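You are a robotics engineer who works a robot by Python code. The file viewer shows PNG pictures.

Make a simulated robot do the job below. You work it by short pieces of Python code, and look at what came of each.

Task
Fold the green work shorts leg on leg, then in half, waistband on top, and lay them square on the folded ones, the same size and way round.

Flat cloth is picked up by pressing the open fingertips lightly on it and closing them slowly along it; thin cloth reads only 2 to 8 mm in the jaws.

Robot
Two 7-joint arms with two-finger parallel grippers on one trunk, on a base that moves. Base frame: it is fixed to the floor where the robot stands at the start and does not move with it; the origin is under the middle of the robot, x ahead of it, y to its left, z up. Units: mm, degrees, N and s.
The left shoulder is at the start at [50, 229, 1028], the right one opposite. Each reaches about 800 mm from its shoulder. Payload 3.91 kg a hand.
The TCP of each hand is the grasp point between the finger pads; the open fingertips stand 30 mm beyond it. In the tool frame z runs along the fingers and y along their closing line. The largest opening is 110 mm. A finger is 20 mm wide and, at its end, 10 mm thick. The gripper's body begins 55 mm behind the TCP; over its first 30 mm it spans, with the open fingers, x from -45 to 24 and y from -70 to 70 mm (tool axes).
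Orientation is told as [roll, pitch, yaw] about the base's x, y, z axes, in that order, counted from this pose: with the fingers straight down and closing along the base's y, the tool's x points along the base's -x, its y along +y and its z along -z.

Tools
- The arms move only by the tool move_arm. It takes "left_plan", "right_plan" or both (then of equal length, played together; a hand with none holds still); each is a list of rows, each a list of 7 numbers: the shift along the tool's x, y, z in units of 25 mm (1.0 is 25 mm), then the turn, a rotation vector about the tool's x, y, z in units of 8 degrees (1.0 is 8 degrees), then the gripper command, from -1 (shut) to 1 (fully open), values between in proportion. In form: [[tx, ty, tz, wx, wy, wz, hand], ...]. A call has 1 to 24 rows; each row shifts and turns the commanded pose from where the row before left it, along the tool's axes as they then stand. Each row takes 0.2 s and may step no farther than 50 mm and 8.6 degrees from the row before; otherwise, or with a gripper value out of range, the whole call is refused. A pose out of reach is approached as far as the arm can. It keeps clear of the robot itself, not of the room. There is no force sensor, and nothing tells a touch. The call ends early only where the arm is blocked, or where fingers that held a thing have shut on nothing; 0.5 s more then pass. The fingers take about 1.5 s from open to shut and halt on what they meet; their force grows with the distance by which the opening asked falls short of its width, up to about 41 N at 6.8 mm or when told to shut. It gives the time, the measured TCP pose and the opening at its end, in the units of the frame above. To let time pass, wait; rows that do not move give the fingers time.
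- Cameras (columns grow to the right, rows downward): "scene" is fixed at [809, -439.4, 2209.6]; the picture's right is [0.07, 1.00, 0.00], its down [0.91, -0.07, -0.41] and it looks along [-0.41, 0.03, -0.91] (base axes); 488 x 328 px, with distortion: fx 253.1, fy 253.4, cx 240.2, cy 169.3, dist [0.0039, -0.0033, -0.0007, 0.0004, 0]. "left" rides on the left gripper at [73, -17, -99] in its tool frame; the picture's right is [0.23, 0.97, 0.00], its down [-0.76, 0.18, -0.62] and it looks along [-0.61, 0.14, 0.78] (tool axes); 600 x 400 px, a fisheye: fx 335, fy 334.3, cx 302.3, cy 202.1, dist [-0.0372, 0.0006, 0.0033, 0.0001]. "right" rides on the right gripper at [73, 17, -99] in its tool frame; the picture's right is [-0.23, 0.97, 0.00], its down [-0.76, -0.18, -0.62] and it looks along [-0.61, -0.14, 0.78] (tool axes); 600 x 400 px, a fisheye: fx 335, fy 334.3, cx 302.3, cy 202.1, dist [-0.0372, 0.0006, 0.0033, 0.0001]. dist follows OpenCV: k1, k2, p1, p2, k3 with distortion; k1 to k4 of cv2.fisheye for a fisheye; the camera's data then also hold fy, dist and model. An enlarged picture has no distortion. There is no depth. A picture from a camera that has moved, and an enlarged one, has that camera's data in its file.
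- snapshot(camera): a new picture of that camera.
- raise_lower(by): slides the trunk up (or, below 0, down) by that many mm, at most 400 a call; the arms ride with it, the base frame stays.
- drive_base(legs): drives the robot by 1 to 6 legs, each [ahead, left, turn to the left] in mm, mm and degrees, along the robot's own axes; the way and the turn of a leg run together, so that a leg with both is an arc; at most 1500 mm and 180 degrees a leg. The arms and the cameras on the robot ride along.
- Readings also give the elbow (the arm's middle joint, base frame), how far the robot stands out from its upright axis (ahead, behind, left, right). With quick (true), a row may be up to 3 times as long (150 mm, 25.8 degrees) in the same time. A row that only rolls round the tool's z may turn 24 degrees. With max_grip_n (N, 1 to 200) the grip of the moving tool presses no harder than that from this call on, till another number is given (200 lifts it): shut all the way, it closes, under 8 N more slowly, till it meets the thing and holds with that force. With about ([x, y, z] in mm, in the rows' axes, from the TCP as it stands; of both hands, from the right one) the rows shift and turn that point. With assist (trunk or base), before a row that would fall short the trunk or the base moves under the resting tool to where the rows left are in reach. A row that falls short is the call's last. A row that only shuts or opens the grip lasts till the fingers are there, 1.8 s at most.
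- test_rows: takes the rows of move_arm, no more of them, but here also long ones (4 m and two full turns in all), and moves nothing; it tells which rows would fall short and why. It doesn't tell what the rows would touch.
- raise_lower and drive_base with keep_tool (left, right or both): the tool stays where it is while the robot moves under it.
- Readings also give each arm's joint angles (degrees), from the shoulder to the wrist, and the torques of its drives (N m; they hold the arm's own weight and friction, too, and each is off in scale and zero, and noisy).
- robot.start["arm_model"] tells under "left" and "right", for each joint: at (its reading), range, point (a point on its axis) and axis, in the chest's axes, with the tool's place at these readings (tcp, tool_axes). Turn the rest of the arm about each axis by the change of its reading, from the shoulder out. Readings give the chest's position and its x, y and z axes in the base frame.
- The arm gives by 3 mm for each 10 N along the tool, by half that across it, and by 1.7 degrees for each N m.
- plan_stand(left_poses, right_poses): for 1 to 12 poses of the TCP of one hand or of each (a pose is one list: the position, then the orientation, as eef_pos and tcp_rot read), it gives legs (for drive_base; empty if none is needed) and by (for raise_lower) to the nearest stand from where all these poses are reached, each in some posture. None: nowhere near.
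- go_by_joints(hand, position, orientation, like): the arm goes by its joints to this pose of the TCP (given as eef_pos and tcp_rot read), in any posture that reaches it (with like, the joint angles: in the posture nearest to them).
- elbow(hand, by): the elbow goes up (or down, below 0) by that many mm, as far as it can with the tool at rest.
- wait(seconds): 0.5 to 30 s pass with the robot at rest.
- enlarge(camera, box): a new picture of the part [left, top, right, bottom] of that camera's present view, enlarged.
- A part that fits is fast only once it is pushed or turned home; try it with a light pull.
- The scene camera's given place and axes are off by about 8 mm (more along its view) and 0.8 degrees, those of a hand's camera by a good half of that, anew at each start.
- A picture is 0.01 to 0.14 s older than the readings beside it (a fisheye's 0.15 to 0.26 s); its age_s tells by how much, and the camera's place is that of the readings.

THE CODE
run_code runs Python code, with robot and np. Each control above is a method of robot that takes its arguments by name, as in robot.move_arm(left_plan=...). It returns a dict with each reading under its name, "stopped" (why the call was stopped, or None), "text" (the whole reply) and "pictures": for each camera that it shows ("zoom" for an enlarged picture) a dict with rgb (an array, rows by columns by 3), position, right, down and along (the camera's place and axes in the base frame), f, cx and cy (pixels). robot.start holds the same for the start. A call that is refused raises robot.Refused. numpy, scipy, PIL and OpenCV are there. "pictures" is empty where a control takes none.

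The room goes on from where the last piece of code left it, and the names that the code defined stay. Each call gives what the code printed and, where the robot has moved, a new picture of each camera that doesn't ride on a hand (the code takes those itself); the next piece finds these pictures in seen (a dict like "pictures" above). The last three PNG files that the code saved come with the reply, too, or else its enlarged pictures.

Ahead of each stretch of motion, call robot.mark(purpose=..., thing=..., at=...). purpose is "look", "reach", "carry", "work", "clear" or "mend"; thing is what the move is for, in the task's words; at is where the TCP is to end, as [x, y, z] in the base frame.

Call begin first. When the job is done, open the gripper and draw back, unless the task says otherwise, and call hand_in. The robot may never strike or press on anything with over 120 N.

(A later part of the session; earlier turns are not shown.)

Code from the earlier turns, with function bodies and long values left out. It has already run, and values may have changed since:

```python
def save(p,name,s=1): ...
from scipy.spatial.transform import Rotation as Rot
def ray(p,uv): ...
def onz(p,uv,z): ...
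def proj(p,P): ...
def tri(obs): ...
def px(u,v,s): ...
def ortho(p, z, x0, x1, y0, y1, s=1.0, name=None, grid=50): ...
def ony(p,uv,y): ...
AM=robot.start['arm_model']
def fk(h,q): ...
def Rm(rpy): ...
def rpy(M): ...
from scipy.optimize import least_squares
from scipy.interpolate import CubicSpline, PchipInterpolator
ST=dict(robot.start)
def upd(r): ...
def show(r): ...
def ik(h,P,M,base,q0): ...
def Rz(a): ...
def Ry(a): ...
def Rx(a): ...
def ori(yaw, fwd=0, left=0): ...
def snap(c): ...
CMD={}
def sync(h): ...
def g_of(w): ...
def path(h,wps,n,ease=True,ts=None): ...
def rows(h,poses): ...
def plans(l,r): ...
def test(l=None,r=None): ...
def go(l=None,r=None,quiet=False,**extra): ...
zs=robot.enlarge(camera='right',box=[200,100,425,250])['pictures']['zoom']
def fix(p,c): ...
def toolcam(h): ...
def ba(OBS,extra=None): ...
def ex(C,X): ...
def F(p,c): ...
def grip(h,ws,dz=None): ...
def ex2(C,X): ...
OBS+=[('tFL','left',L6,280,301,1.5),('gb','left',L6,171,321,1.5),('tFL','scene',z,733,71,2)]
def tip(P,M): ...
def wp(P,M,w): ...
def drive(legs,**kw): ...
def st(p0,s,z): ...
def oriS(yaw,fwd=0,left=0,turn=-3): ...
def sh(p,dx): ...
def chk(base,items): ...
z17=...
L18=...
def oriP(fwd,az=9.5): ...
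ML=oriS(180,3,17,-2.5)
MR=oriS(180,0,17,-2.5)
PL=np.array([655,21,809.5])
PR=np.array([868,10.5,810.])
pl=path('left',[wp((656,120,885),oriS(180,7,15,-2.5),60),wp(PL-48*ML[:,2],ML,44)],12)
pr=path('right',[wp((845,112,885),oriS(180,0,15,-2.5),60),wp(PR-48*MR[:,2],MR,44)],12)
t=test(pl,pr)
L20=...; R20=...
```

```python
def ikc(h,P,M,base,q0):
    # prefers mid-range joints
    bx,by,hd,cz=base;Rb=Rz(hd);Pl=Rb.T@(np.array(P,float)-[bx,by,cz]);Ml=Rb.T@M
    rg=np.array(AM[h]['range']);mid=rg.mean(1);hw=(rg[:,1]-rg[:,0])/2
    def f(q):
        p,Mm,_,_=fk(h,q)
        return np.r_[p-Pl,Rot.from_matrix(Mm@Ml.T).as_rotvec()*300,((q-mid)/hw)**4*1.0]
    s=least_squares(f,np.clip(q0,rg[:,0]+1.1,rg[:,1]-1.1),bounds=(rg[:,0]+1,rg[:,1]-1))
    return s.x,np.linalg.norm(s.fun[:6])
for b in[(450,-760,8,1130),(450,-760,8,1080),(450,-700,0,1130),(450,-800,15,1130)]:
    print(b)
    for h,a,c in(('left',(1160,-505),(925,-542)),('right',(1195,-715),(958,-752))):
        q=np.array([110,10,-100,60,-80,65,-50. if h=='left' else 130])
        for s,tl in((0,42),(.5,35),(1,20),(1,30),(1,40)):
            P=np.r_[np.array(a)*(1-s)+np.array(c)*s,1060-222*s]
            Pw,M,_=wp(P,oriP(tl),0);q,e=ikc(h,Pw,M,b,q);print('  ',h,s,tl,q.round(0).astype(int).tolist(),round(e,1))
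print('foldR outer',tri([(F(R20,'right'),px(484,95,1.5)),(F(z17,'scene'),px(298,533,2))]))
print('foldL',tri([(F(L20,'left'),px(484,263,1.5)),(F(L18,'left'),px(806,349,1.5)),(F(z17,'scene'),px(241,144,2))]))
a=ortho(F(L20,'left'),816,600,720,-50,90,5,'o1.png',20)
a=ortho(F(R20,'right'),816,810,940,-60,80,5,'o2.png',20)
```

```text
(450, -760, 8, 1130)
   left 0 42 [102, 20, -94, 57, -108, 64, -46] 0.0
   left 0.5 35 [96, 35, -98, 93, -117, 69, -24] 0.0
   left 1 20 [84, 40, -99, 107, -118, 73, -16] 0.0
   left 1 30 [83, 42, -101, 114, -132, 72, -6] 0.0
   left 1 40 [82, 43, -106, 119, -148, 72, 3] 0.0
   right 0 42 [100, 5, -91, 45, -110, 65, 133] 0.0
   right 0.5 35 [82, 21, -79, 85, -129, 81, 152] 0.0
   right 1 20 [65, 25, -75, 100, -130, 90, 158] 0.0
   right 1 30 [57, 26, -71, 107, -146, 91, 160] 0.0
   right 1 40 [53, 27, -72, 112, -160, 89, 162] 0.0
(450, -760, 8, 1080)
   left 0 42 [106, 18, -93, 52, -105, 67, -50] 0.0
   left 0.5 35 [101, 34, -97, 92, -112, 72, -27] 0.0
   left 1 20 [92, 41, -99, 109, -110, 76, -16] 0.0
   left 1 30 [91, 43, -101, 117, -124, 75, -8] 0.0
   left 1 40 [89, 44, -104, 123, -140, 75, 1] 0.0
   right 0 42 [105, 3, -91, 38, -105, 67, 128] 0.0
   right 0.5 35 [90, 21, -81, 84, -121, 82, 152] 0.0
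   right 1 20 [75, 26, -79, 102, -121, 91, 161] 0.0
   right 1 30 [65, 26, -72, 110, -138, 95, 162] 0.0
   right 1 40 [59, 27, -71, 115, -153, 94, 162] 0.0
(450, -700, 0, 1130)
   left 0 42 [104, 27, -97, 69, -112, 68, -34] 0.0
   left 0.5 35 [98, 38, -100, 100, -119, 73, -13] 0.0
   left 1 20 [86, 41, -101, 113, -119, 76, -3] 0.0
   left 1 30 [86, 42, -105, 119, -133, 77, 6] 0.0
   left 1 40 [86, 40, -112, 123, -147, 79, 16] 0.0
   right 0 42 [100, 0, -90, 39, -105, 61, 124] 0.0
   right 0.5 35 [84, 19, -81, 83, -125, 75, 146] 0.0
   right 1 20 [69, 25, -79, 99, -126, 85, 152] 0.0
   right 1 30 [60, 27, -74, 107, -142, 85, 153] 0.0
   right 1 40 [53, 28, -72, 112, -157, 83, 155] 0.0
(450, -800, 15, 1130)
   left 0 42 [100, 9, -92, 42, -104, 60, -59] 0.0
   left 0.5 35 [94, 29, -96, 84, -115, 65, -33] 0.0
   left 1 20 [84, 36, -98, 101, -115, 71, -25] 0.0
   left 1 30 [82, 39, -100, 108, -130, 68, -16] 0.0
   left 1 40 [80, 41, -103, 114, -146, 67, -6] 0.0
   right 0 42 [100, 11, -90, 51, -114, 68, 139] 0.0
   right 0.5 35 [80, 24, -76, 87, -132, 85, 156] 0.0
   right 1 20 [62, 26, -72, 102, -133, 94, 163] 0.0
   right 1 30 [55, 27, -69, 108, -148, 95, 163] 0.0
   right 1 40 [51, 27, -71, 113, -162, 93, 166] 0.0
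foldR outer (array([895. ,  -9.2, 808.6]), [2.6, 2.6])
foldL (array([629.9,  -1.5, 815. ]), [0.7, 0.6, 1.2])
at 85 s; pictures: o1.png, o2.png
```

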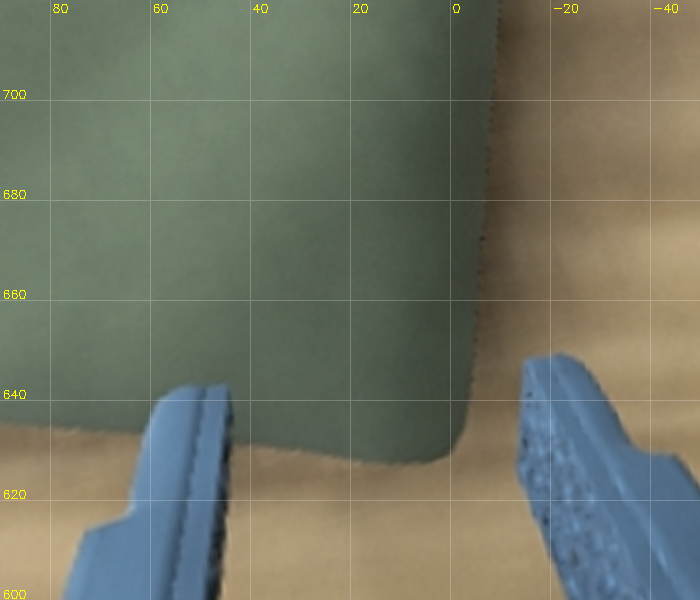

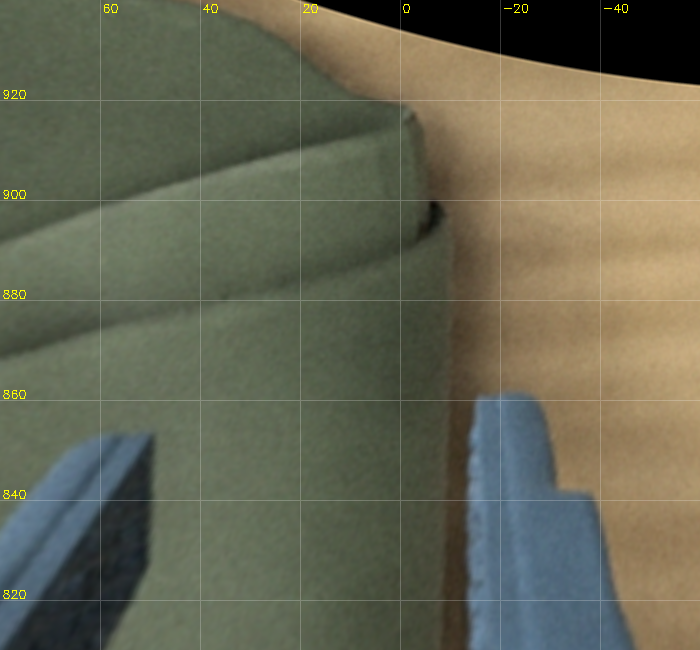

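```python
PL=np.array([655,16.5,808.5]);PR=np.array([869,11,808.8])
pl=path('left',[wp(PL,ML,44)],7)
pr=path('right',[wp(PR,MR,44)],7)
t=test(pl,pr)
if 'every row' in t['text']:
    robot.mark(purpose='reach',thing='cross fold of the folded green work shorts',at=list(map(float,pl[-1][0].round(0))))
    go(pl,pr)
    L21=snap('left');R21=snap('right')
    save(L21,'l.png',1.5);save(R21,'r.png',1.5)
```

```text
left_plan max step 8.2 0.0
right_plan max step 8.4 0.0
every row is in reach
left off [-0.2 -0.7  2.8] [-0.2 -0.2 -0. ]
right off [-0.1 -1.4  2.5] [-0.  -0.1  0. ]
stopped None t 86.2
left [652.8, 7.1, 839.9] [-16.8, 3.1, 176.6] w 43.2 q [112.1, -13.9, -111.2, 86.8, -68.5, 83.3, 89.2] tq [13.31, 2.88, 3.63, -0.95, -0.15, -0.04, -0.11]
right [868.5, 0.8, 840.0] [-17.0, 0.1, 177.5] w 42.8 q [100.2, 24.3, -109.3, 70.6, -63.3, 67.2, 42.3] tq [13.91, -1.46, 4.22, -0.52, 0.3, -0.27, -0.03]
base [302.8, 92.6, 0.3] chest [300.2, 94.6, 1028.0] out [660.0, 300.0, 300.0, 410.0]
at 87 s; pictures: scene, l.png, r.png
```

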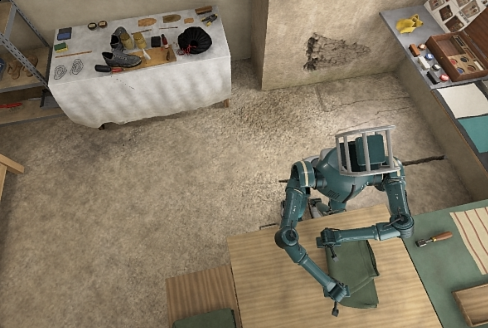

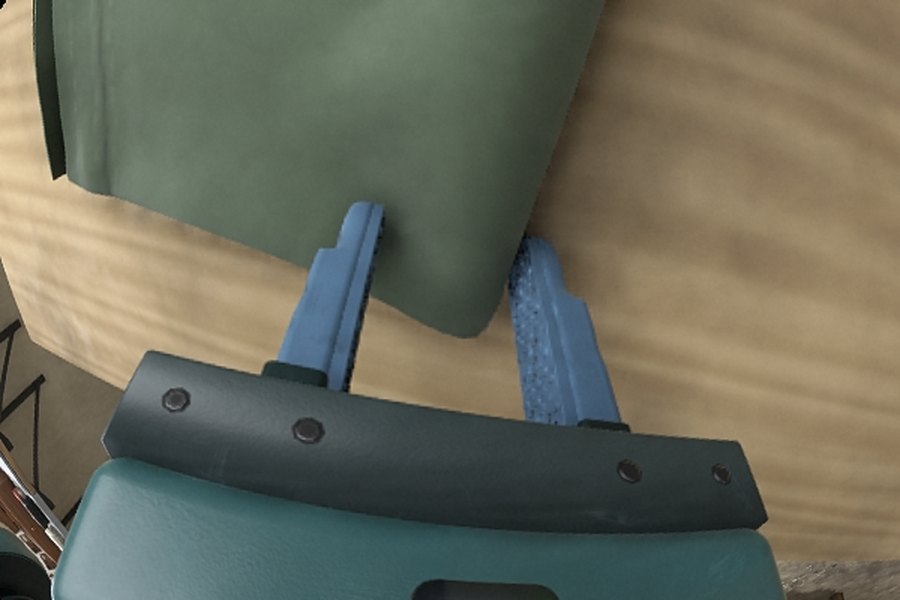

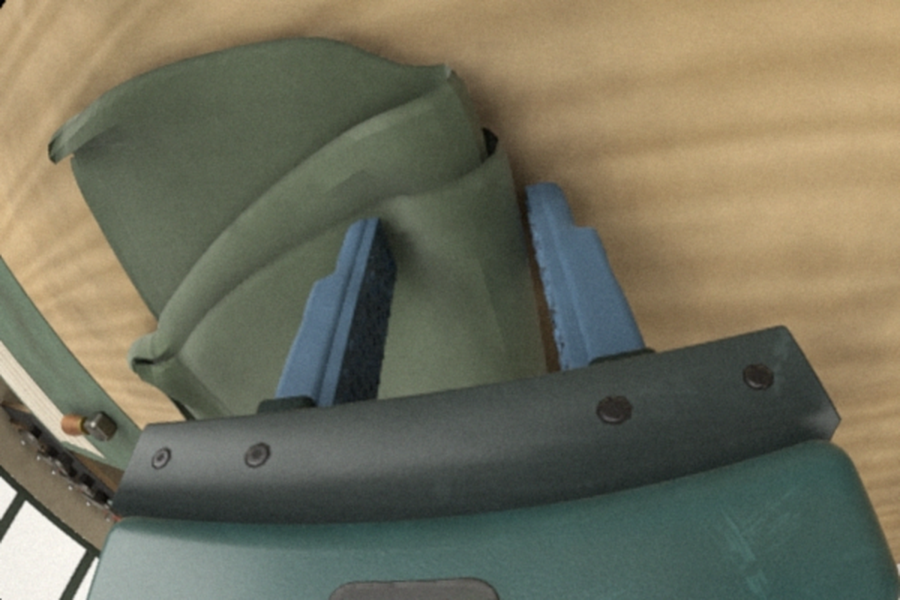

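```python
def scoop(h,ws,w0,wend):
    P,M,_=CMD[h];yv=M[:,1]*np.sign(M[1,1])
    return [(P+yv*(w0-max(w,wend))/2+np.array([0,0,0.001*i]),M,w) for i,w in enumerate(ws)]
ws=[41,37.5,34,30.5,27,23.5,20,16.5,0,0]
go(scoop('left',ws,44,14),scoop('right',ws,44,14))
L22=snap('left');R22=snap('right')
za=robot.enlarge(camera='left',box=[180,40,430,290])['pictures']['zoom'];save(za,'za.png',1.4)
zb=robot.enlarge(camera='right',box=[170,10,420,260])['pictures']['zoom'];save(zb,'zb.png',1.4)
```

```text
left off [0.4 0.7 2.9] [ 0.2 -0.4  0.2]
right off [-0.7  0.1  2. ] [0.2 0.2 0.1]
stopped None t 89.3
left [654.1, 22.8, 844.4] [-17.2, 3.3, 176.8] w 13.6 q [113.1, -11.3, -111.3, 90.0, -68.8, 83.2, 89.7] tq [13.11, 1.2, 4.22, -0.79, 0.39, -0.28, -0.14]
right [868.5, 16.7, 843.9] [-17.2, -0.2, 177.6] w 8.8 q [100.2, 22.1, -108.8, 69.3, -62.9, 67.6, 43.3] tq [15.73, -0.42, 4.93, -1.28, 0.07, -0.4, 0.02]
base [302.8, 92.7, 0.3] chest [300.4, 94.5, 1027.8] out [670.0, 300.0, 300.0, 400.0]
at 89 s; pictures: scene, za.png, zb.png
```

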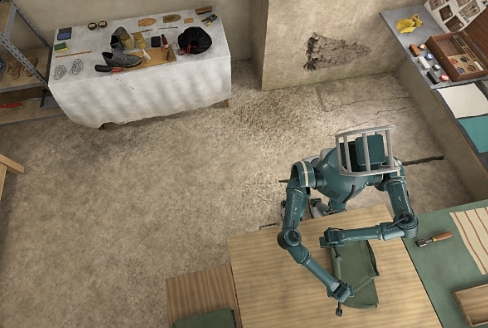

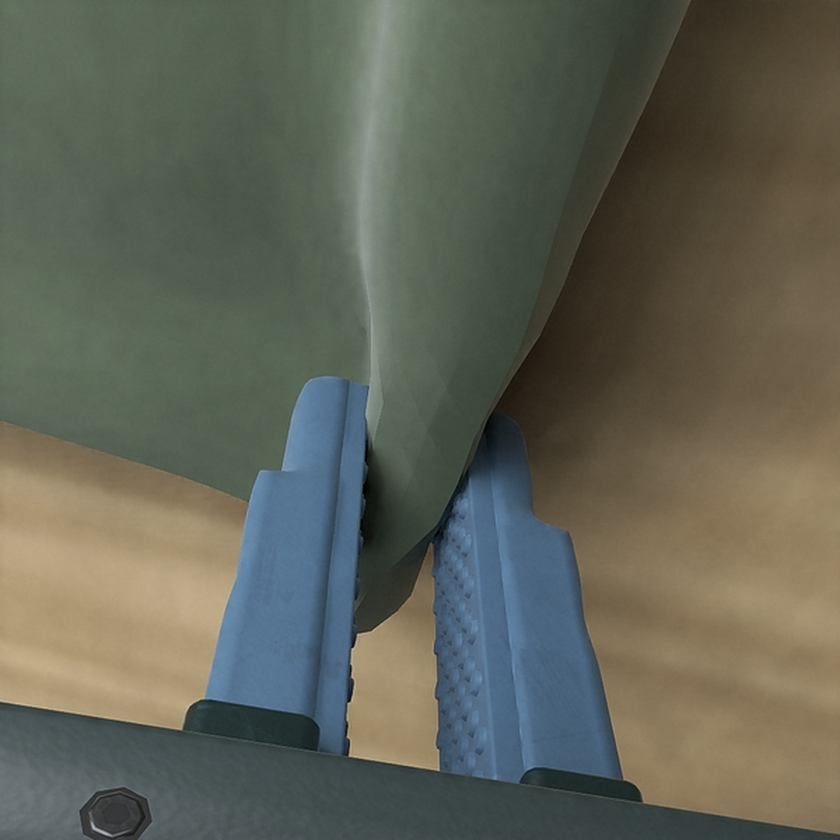

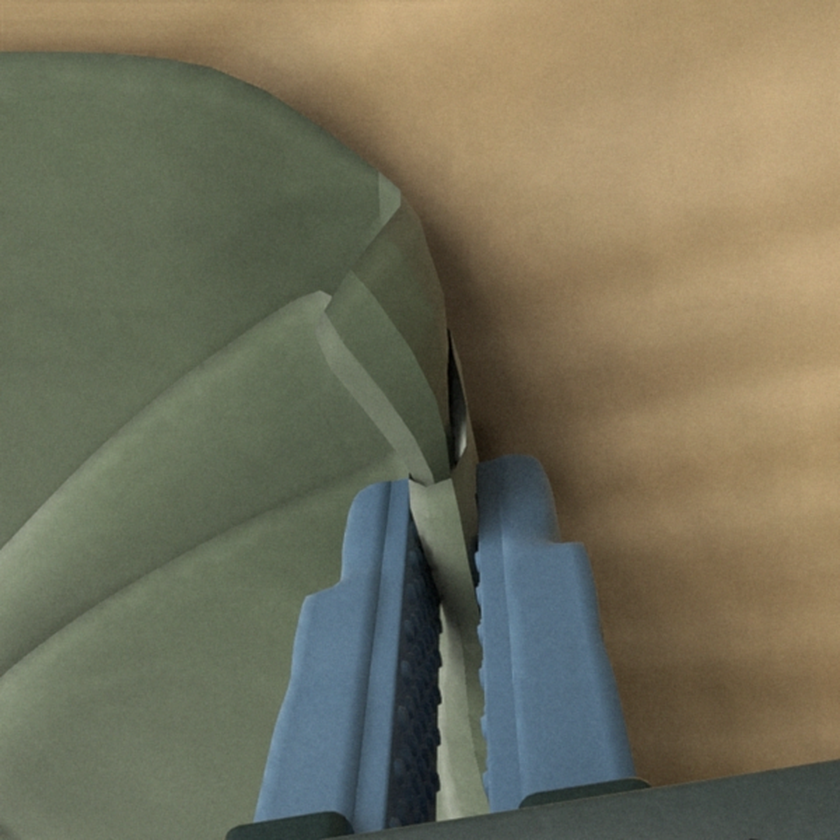

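```python
robot.mark(purpose='carry',thing='folded green work shorts',at=[655,50,950])
pl=path('left',[wp((656,36,850),oriS(180,3,15,-2.5),0),wp((656,55,925),oriS(180,3,8,-2.5),0)],9)
pr=path('right',[wp((868,30,850),oriS(180,1,15,-2.5),0),wp((868,47,925),oriS(180,2,8,-2.5),0)],9)
t=test(pl,pr)
if 'every row' in t['text']:
    go(pl,pr)
    L23=snap('left');R23=snap('right')
    save(L23,'l.png',1.5);save(R23,'r.png',1.5)
    z23=robot.enlarge(camera='scene',box=[290,220,430,314])['pictures']['zoom'];save(z23,'z.png',2)
```

```text
left_plan max step 15.5 1.4
right_plan max step 15.4 1.4
every row is in reach
left off [-0.3  0.9  0.2] [ 0.1 -0.1  0. ]
right off [-0.7  0.9 -0.5] [-0.1  0.3 -0.1]
stopped None t 91.5
left [653.9, 51.8, 954.9] [-8.1, 3.1, 177.1] w 8.7 q [122.0, 3.1, -100.3, 97.4, -62.5, 86.8, 85.9] tq [15.76, 2.29, 6.33, -1.41, 0.22, 0.07, -0.14]
right [866.1, 43.8, 954.2] [-7.9, 1.7, 177.1] w 8.5 q [112.4, 13.0, -108.5, 62.5, -60.7, 82.0, 48.3] tq [18.35, 1.47, 5.12, -3.08, -0.11, -0.11, 0.02]
base [302.8, 92.7, 0.3] chest [300.9, 94.7, 1028.4] out [660.0, 300.0, 300.0, 350.0]
at 92 s; pictures: scene, l.png, r.png, z.png
```

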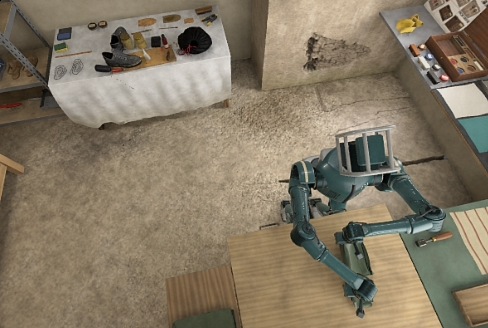

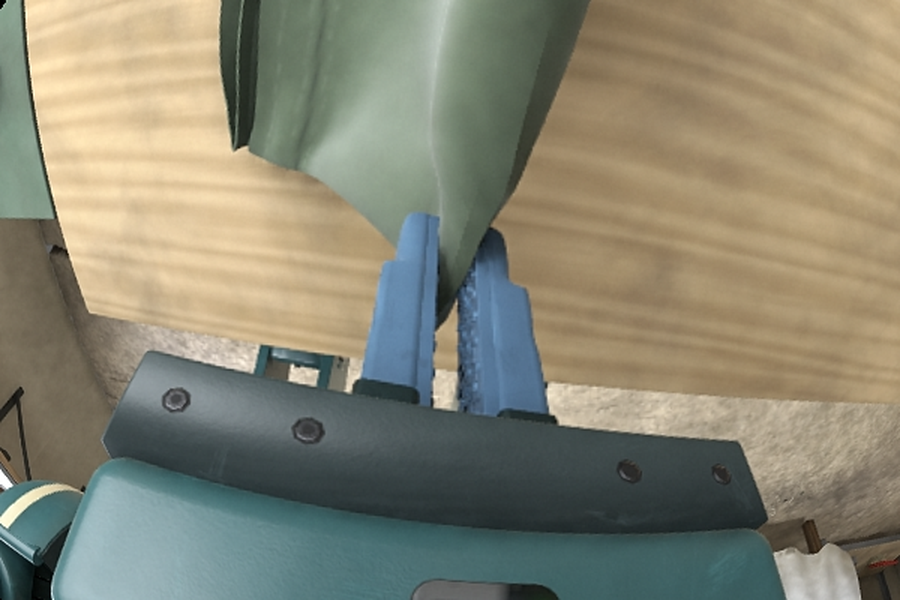

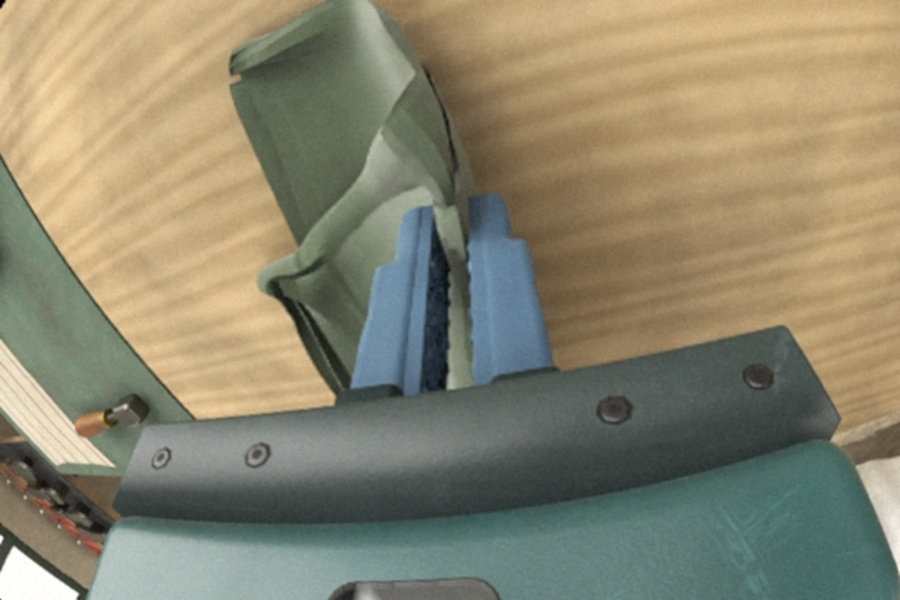

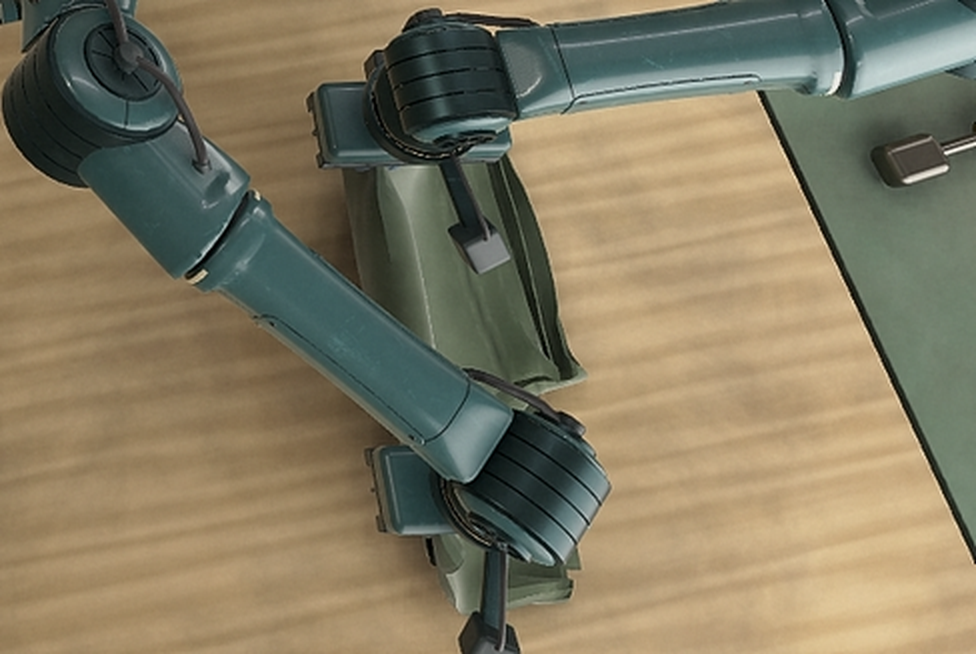

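```python
robot.mark(purpose='carry',thing='folded green work shorts',at=[770,200,1130])
r=upd(robot.raise_lower(by=110));sync('left');sync('right');show(r)
tl=np.array(ST['left_eef_pos'])+30*CMD['left'][1][:,2];tr=np.array(ST['right_eef_pos'])+30*CMD['right'][1][:,2]
print(tl,tr,np.linalg.norm(tl-tr))
HW=105.7
def pair(c,az,tilt):
    n=np.array([-np.sin(np.radians(az)),np.cos(np.radians(az)),0]);M=Rz(az)@ori(90,tilt);c=np.array(c,float)
    return wp(c+HW*n,M,0),wp(c-HW*n,M,0)
def pairpath(keys,n,ease=True):
    K=np.array(keys,float) # t,x,y,z,az,tilt
    u=np.arange(1,n+1)/n
    if ease: u=0.6*u+0.4*(3*u**2-2*u**3)
    V=PchipInterpolator(K[:,0]/K[-1,0],K[:,1:])(np.clip(u,0,1))
    ps=[pair(v[:3],v[3],v[4]) for v in V]
    return [p[0] for p in ps],[p[1] for p in ps]
c0=(tl+tr)/2
pl,pr=pairpath([(0,*c0,87.8,8),(1,762,60,1075,68,8),(4,790,94,1100,5.8,20)],18)
t=test(pl,pr)
if 'every row' in t['text']:
    go(pl,pr)
    L24=snap('left');R24=snap('right')
    save(L24,'l.png',1.5);save(R24,'r.png',1.5)
    z24=robot.enlarge(camera='scene',box=[290,210,466,328])['pictures']['zoom'];save(z24,'z.png',2)
```

```text
stopped None t 93.5
left [654.2, 51.0, 1064.1] [-8.1, 3.0, 177.0] w 8.7 q [122.4, 2.9, -100.7, 97.3, -62.1, 86.4, 85.7] tq [16.44, 1.99, 6.56, -1.92, 0.31, 0.16, -0.18]
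right [866.3, 43.6, 1062.8] [-7.9, 1.6, 177.0] w 8.3 q [112.7, 13.0, -109.3, 62.7, -60.1, 81.5, 48.2] tq [18.44, 0.53, 5.43, -2.9, -0.04, -0.13, -0.05]
base [302.8, 92.7, 0.3] chest [301.4, 94.4, 1138.1] out [660.0, 300.0, 300.0, 350.0]
[ 655.97351079   55.13989215 1034.43999406] [ 867.3443611    47.67426238 1033.09630165] 211.50692068118323
left_plan max step 13.5 5.5
right_plan max step 10.9 5.5
every row is in reach
left off [-0.4 -0.3  0.9] [-0.   0.1  0.2]
right off [-0.7 -0.7  0.3] [ 0.4 -0.7  0.1]
stopped None t 98.0
left [768.7, 197.8, 1129.1] [-19.9, 0.0, 96.0] w 8.2 q [117.6, 31.3, -92.4, 102.3, -83.9, 92.0, -13.6] tq [17.89, -0.52, 6.31, -1.99, -0.77, 0.43, -0.22]
right [789.8, -12.9, 1128.5] [-20.7, -0.3, 95.9] w 8.2 q [139.3, 27.0, -122.7, 99.9, -65.3, 66.9, 145.4] tq [13.74, 0.86, 3.77, -4.94, -0.72, 0.34, 0.08]
base [302.8, 92.7, 0.3] chest [301.2, 94.3, 1138.5] out [520.0, 300.0, 430.0, 420.0]
at 99 s; pictures: scene, l.png, r.png, z.png
```

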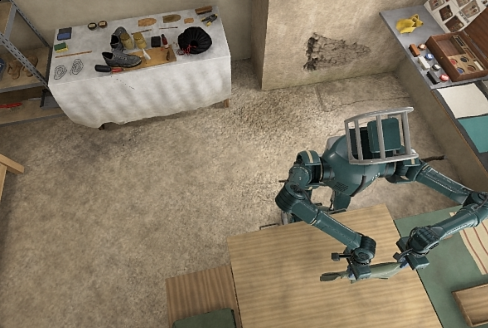

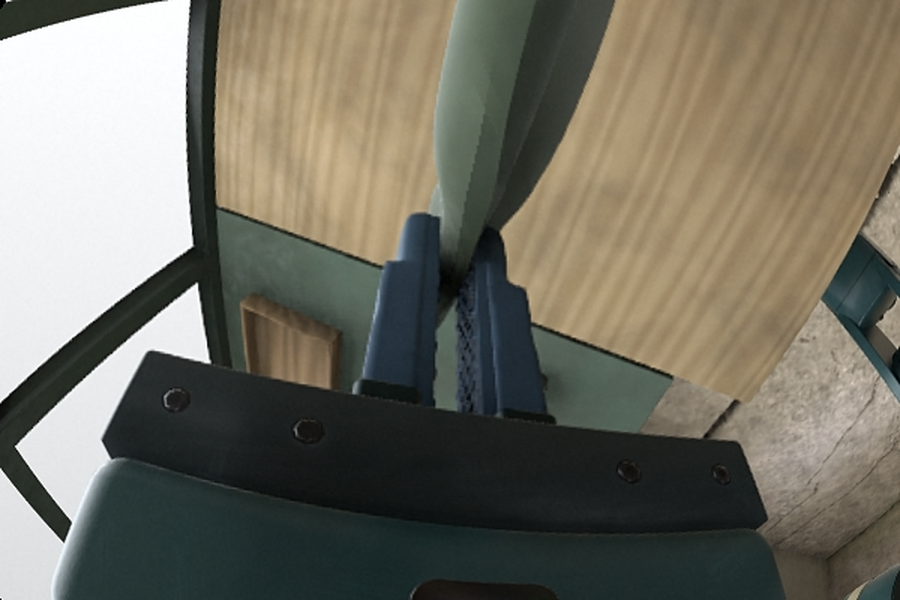

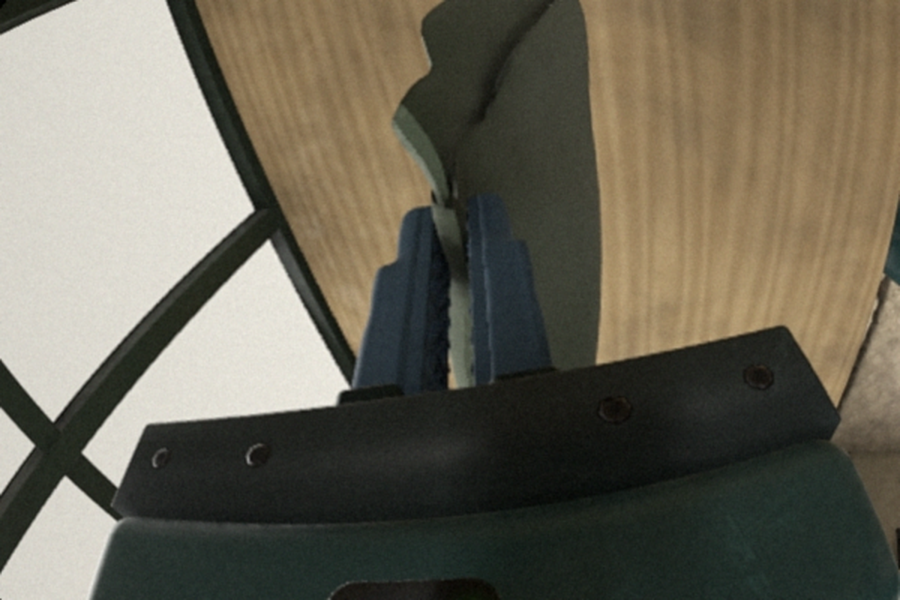

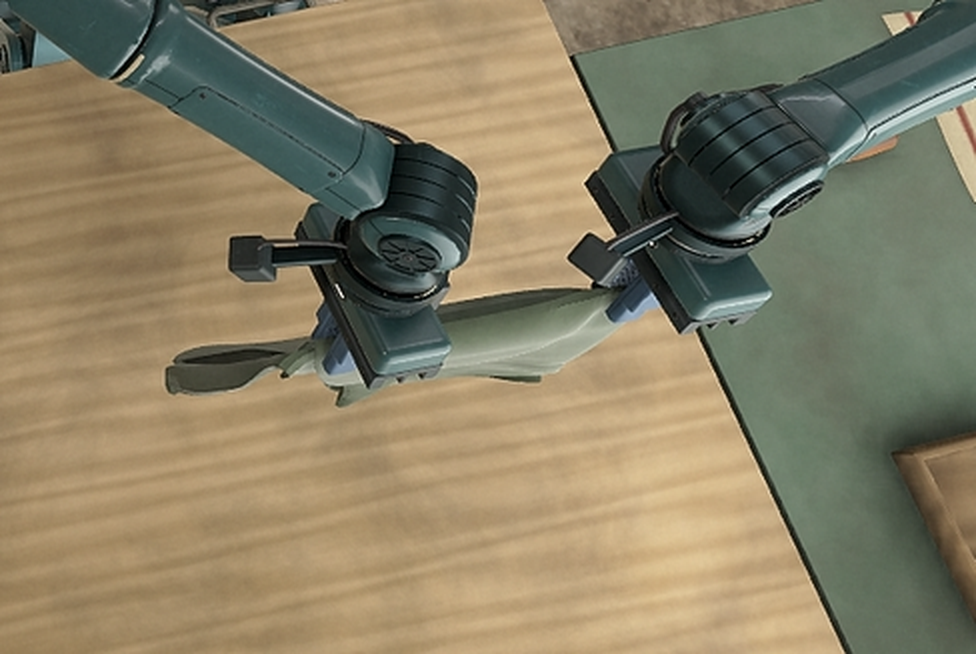

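```python
robot.mark(purpose='carry',thing='folded green work shorts to the folded ones',at=[900,-675,1130])
drive([[-75,-810,0],[202,-81,12]])
L25=snap('left');R25=snap('right')
save(L25,'l.png',1.5);save(R25,'r.png',1.5)
z25=robot.enlarge(camera='scene',box=[120,215,288,328])['pictures']['zoom'];save(z25,'z.png',2)
```

```text
stopped stopped in leg 2: the robot was blocked (the scanner: something stands in the base's way); the commanded pose is now the measured one t 112.4
left [870.0, -561.1, 1129.0] [-19.9, -0.1, 108.2] w 8.2 q [117.6, 31.2, -92.5, 102.3, -83.9, 92.1, -13.5] tq [17.37, -0.15, 6.65, -1.62, -0.73, 0.11, -0.1]
right [935.9, -761.8, 1128.0] [-20.6, -0.2, 108.2] w 8.2 q [139.1, 26.8, -122.7, 99.6, -65.3, 66.9, 145.2] tq [13.05, -0.1, 4.13, -4.52, -0.57, 0.13, -0.02]
base [433.4, -764.0, 12.4] chest [435.0, -761.4, 1138.4] out [520.0, 300.0, 430.0, 420.0]
at 114 s; pictures: scene, l.png, r.png, z.png
```

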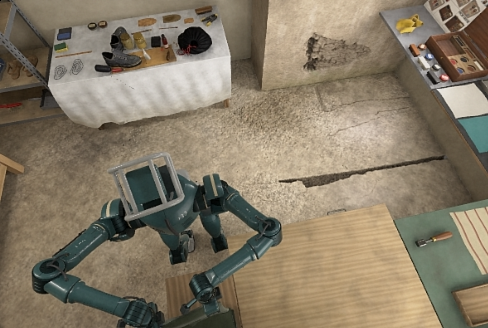

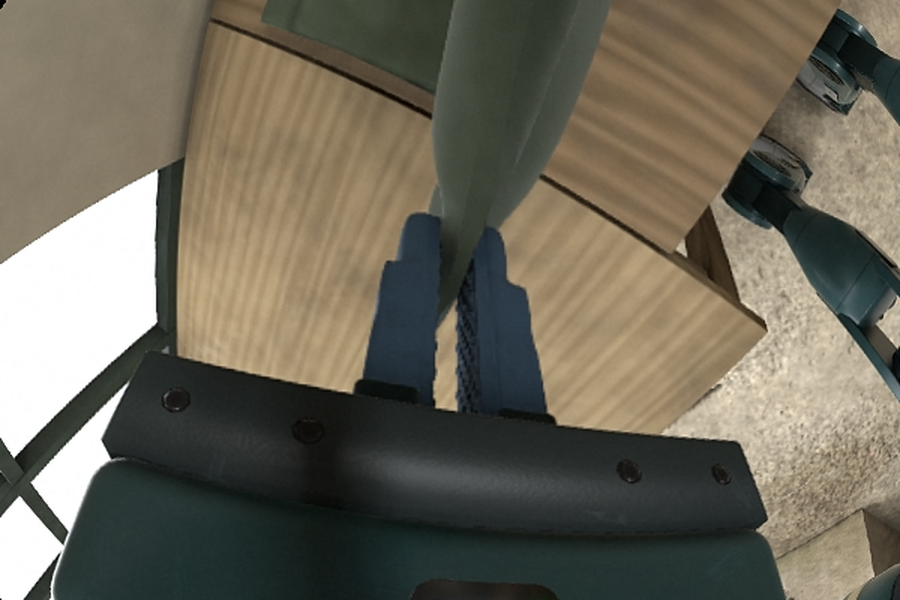

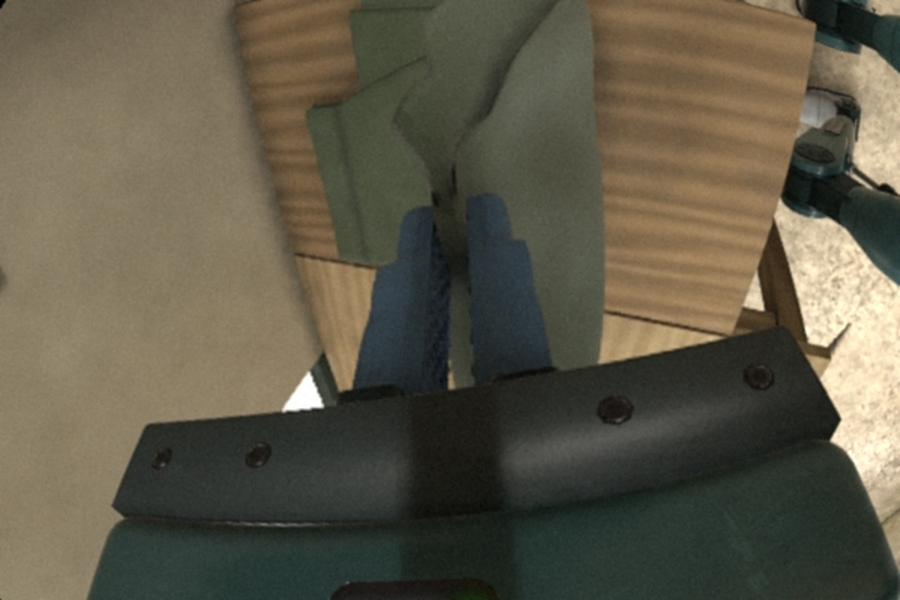

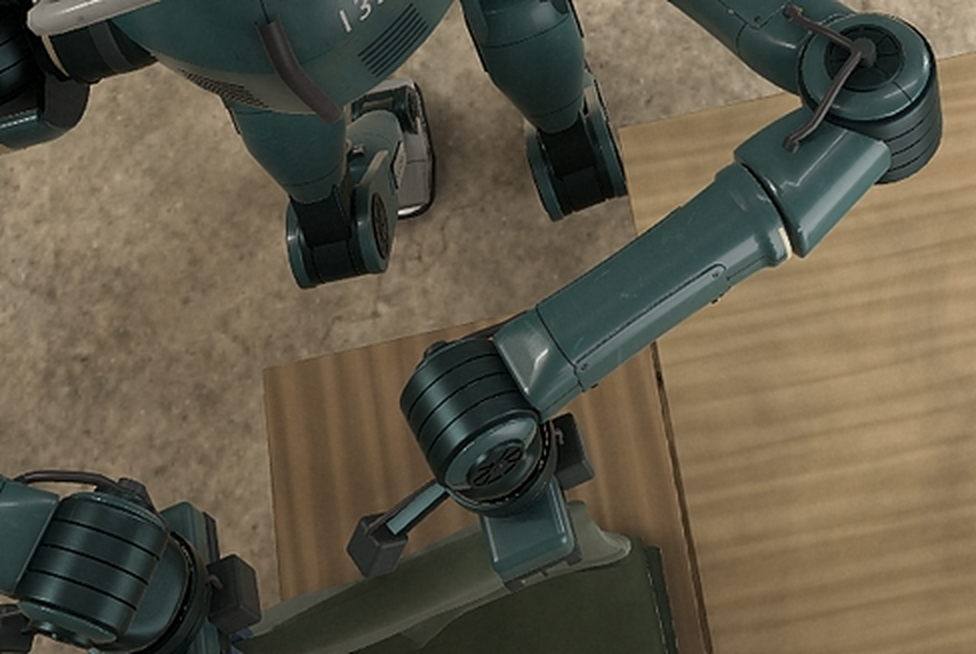

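```python
zr=robot.enlarge(camera='right',box=[170,0,360,190])['pictures']['zoom'];save(zr,'zr.png',1.5)
OB2=OBS+[('tFR','left',L25,766,327,1.5),('sFL','left',L25,671,253,1.5),('sFL','right',R25,732,333,1.5),('sFR','right',R25,815,22,1.5),('sFR','scene',z25,263,369,2),
 ('pWR','right',R25,307,110,1.5),('pWR','right',zs,618,592,1.7),('pWL','right',R25,338,258,1.5),('pWL','right',zs,843,455,1.7),('pWL','left',L25,262,21,1.5),
 ('pHR','right',R25,350,11,1.5),('pHR','right',zs,440,627,1.7),('sBL','left',L25,211,19,1.5),('sBL','right',R25,296,255,1.5),('sBL','right',zs,985,428,1.7)]
C2,X2,s=ba(OB2,ex2)
for c in C2: print(c,C2[c].round(2))
for n in X2:
    if n[0] in 'pst': print(n,X2[n].round(1))
print((np.abs(s.fun[:3*len(OB2)]).reshape(-1,3).max(1)*2.5).round(1)[-20:])
a=ortho(fix(R25,C2['right']),826,860,1320,-900,-400,1.8,'o1.png',50)
a=ortho(fix(L25,C2['left']),826,860,1320,-900,-400,1.8,'o2.png',50)
```

```text
left [ 2.170e+00 -4.980e+00 -1.036e+01 -2.900e-01 -1.000e-02 -3.000e-02]
right [-0.04 -0.14 -1.69 -0.11 -0.43 -0.46]
scene [-4.15  1.18 10.78 -0.2  -0.78 -0.33]
pHR [1153.3 -754.9  821.5]
pNL [ 910.9 -511.1  826.6]
pNR [ 951.5 -778.4  827.9]
pWL [1172.6 -464.6  827.5]
pWR [1203.6 -647.1  827. ]
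sBL [1260.1 -424.1  805.9]
sFL [ 713.7 -505.6  795.4]
sFR [ 763.  -838.5  794.3]
tFL [445.7 388.6 799.4]
tFR [ 576.9 -518.   799.3]
[0.7 2.  0.5 2.6 2.1 3.1 0.8 4.3 1.1 1.1 1.  1.  4.7 2.6 1.1 1.3 1.3 2.4
 3.6 3.2]
at 114 s; pictures: zr.png, o1.png, o2.png
```

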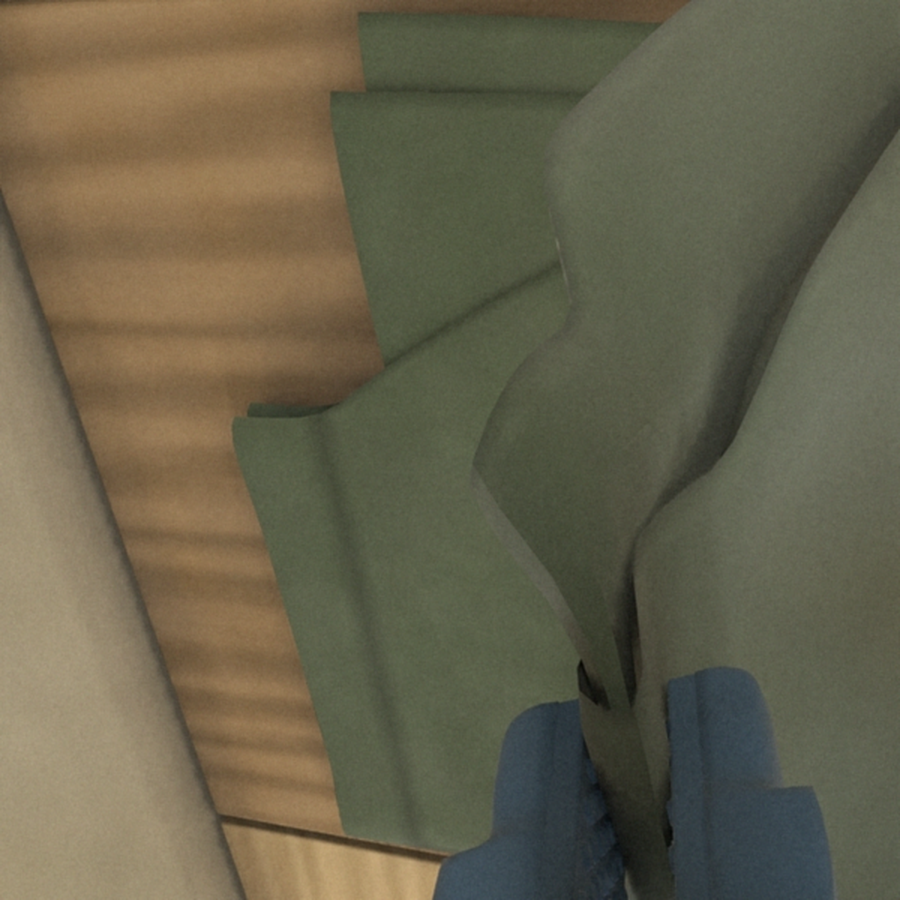

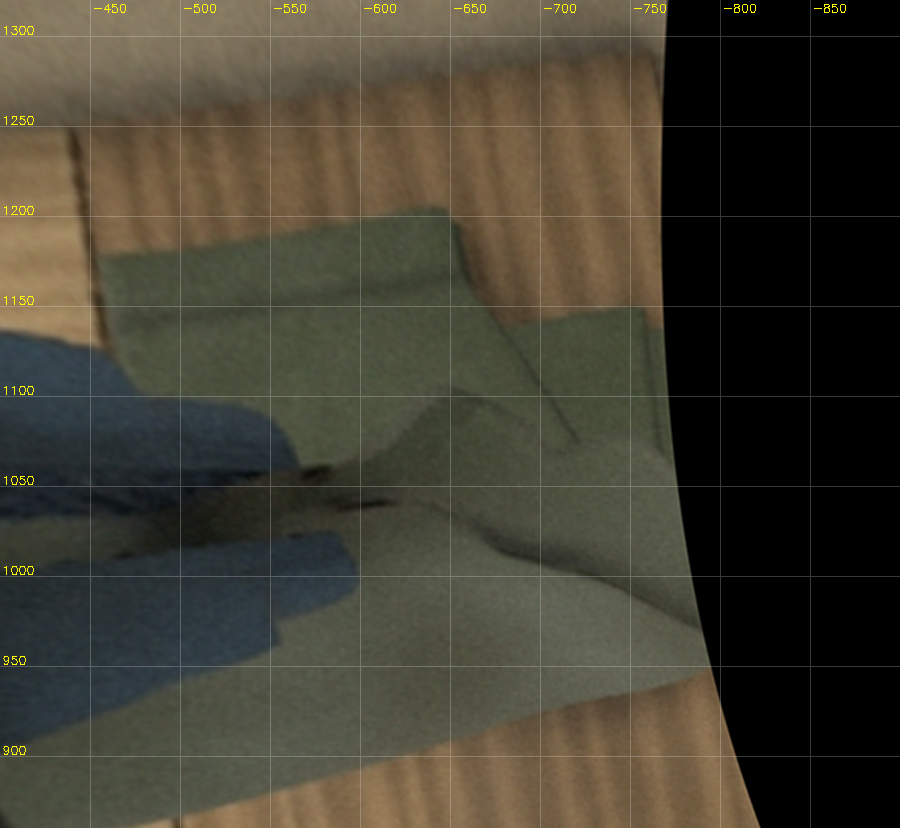

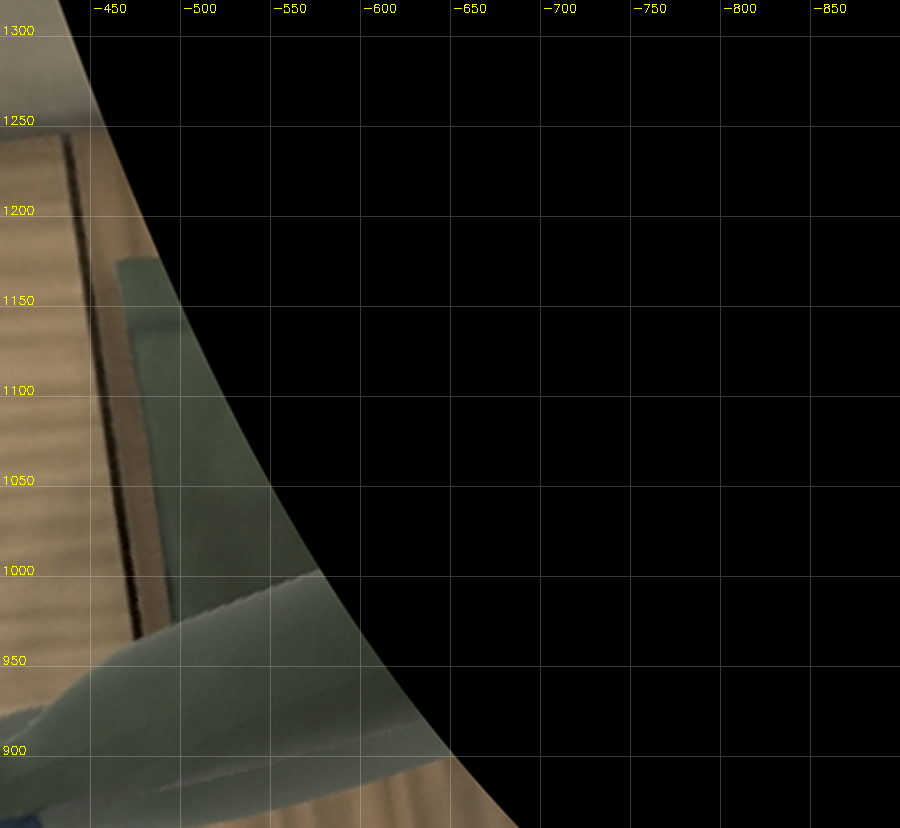

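```python
CAL=C2
AZ=8.6;U=np.array([np.cos(np.radians(AZ)),np.sin(np.radians(AZ)),0]);N=np.array([-U[1],U[0],0]);O=np.array([911,-511,828.])
def sp(s,h,lat=-125): return O+U*s+N*lat+np.array([0,0,h])
def tips():
    return [np.array(CMD[h][0])+30*CMD[h][1][:,2] for h in('left','right')]
tl,tr=tips();c0=(tl+tr)/2;dv=tl-tr;az0=np.degrees(np.arctan2(dv[1],dv[0]))-90
print(c0,az0,np.linalg.norm(dv))
pl,pr=pairpath([(0,*c0,az0,20.3),(1,*sp(150,262),11,34),(1.8,*sp(243,232),AZ,42)],14)
t=test(pl,pr)
if 'every row' in t['text']:
    robot.mark(purpose='carry',thing='folded green work shorts onto the folded ones',at=list(map(float,pl[-1][0].round(0))))
    go(pl,pr)
    robot.wait(seconds=0.5)
    L26=snap('left');R26=snap('right')
    save(L26,'l.png',1.5);save(R26,'r.png',1.5)
```

```text
[ 912.79086512 -658.13698217 1100.35489208] 18.270917347294684 211.19543765332958
left_plan max step 25.8 2.2
right_plan max step 21.9 2.2
every row is in reach
left off [-0.1 -0.8 -0.4] [-0.1  0.6  0.2]
right off [-0.4 -0.8  0.1] [0.2 0.1 0.2]
stopped None t 117.2
left [1134.2, -497.5, 1081.9] [-41.4, 0.0, 98.8] w 8.0 q [100.5, 10.1, -94.7, 43.5, -103.2, 60.0, -55.1] tq [24.29, 0.8, 4.26, -1.3, -1.05, -0.69, -0.08]
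right [1165.5, -706.6, 1082.4] [-41.9, -0.2, 98.8] w 8.2 q [113.0, 6.2, -125.2, 49.2, -82.1, 51.4, 139.4] tq [19.08, 2.64, 3.34, -4.59, -0.64, -0.15, -0.06]
base [433.4, -764.1, 12.4] chest [435.3, -761.2, 1137.6] out [770.0, 300.0, 330.0, 320.0]
at 119 s; pictures: scene, l.png, r.png
```

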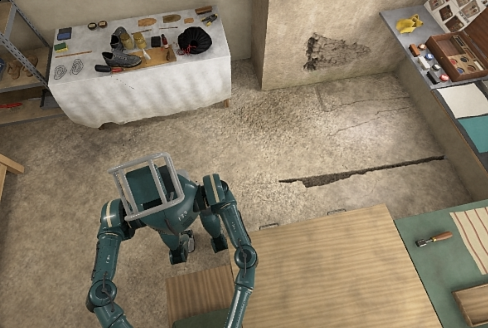

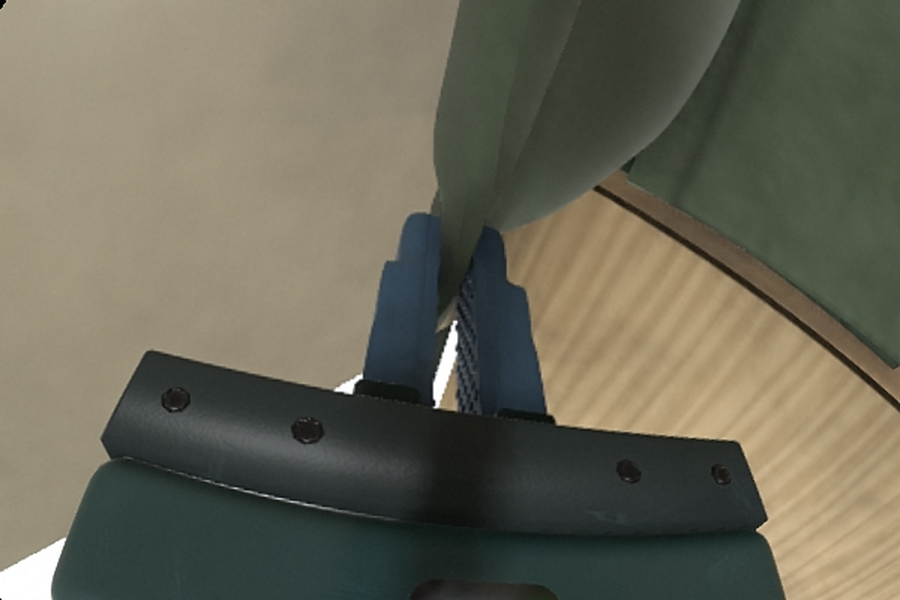

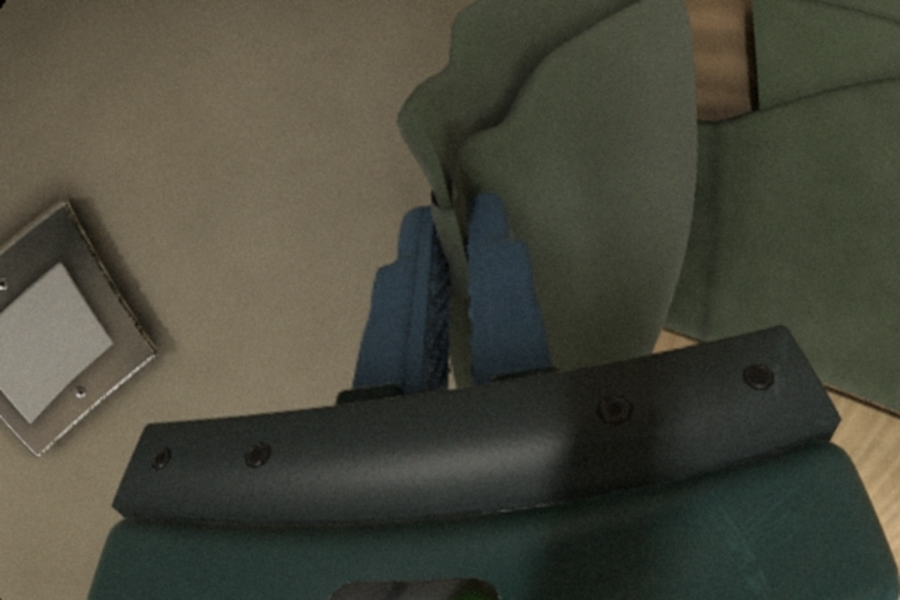

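```python
def sf(P): 
    d=np.array(P)-O;return np.array([d@U,d@N,d[2]]).round(0)
Rf,Lf=F(R26,'right'),F(L26,'left')
for zz in(845,865,885):
    print(zz,[sf(onz(Rf,px(*uv,1.5),zz)).tolist() for uv in((690,20),(695,150),(680,280),(655,350))],[sf(onz(Lf,px(*uv,1.5),zz)).tolist() for uv in((738,5),(690,100),(655,142))])
print('pile waist L',sf(onz(Lf,px(627,177,1.5),828)),'left edge',sf(onz(Lf,px(895,366,1.5),828)),'R cam',sf(onz(Rf,px(668,328,1.5),828)),sf(onz(Rf,px(893,414,1.5),828)), 'hem',sf(onz(Rf,px(757,60,1.5),820)))
pl,pr=pairpath([(0,*sp(243,232),AZ,42),(1,*sp(232,208),AZ,41),(2.2,*sp(192,172),AZ,36),(4,*sp(137,121),AZ,27),(5.8,*sp(85,70),AZ,16),(7,*sp(56,38),AZ,9)],22)
t=test(pl,pr)
```

```text
845 [[239.0, -259.0, 17.0], [240.0, -171.0, 17.0], [249.0, -59.0, 17.0], [268.0, 28.0, 17.0]] [[235.0, -145.0, 17.0], [242.0, -71.0, 17.0], [253.0, -33.0, 17.0]]
865 [[233.0, -262.0, 37.0], [234.0, -180.0, 37.0], [242.0, -75.0, 37.0], [260.0, 6.0, 37.0]] [[230.0, -142.0, 37.0], [237.0, -73.0, 37.0], [248.0, -37.0, 37.0]]
885 [[226.0, -265.0, 57.0], [227.0, -189.0, 57.0], [235.0, -92.0, 57.0], [251.0, -16.0, 57.0]] [[226.0, -140.0, 57.0], [233.0, -75.0, 57.0], [243.0, -42.0, 57.0]]
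pile waist L [266.   5.   0.] left edge [21.  4.  0.] R cam [263.  13.   0.] [32. 14.  0.] hem [ 202. -233.   -8.]
left_plan max step 16.4 2.3
right_plan max step 16.4 2.3
every row is in reach
at 120 s; pictures: scene
```

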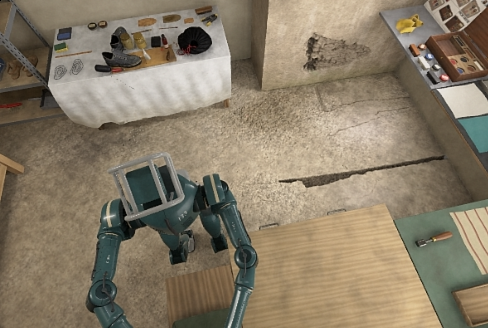

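```python
LAT=-122
pl,pr=pairpath([(0,*sp(243,232),AZ,42),(1,*sp(232,208,LAT),AZ,41),(2.2,*sp(192,172,LAT),AZ,36),(4,*sp(137,121,LAT),AZ,27),(5.8,*sp(85,70,LAT),AZ,16),(7,*sp(56,38,LAT),AZ,9)],22)
t=test(pl,pr)
if 'every row' in t['text']:
    robot.mark(purpose='carry',thing='lay the folded green work shorts on the folded ones',at=list(map(float,pl[-1][0].round(0))))
    go(pl,pr)
    L27=snap('left');R27=snap('right')
    save(L27,'l.png',1.5);save(R27,'r.png',1.5)
    z27=robot.enlarge(camera='scene',box=[140,247,260,328])['pictures']['zoom'];save(z27,'z.png',2)
```

```text
left_plan max step 16.4 2.3
right_plan max step 16.4 2.3
every row is in reach
left off [ 0.6 -0.6  0.9] [-0.1 -0.4  0.1]
right off [ 0.1 -0.1  0.2] [-0.1 -0.1 -0.1]
stopped None t 124.5
left [964.8, -520.0, 896.5] [-9.4, 0.2, 98.7] w 8.0 q [90.8, 25.2, -101.5, 77.0, -93.9, 73.0, -40.4] tq [18.22, -0.58, 5.3, -0.16, 0.41, 0.42, -0.15]
right [995.9, -728.6, 895.8] [-9.1, 0.1, 98.5] w 8.0 q [104.2, 15.5, -123.3, 77.9, -77.5, 60.8, 151.4] tq [16.6, 1.23, 4.26, -1.45, -0.24, 0.17, 0.1]
base [433.4, -764.0, 12.4] chest [434.7, -761.3, 1138.7] out [620.0, 300.0, 410.0, 370.0]
at 126 s; pictures: scene, l.png, r.png, z.png
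```

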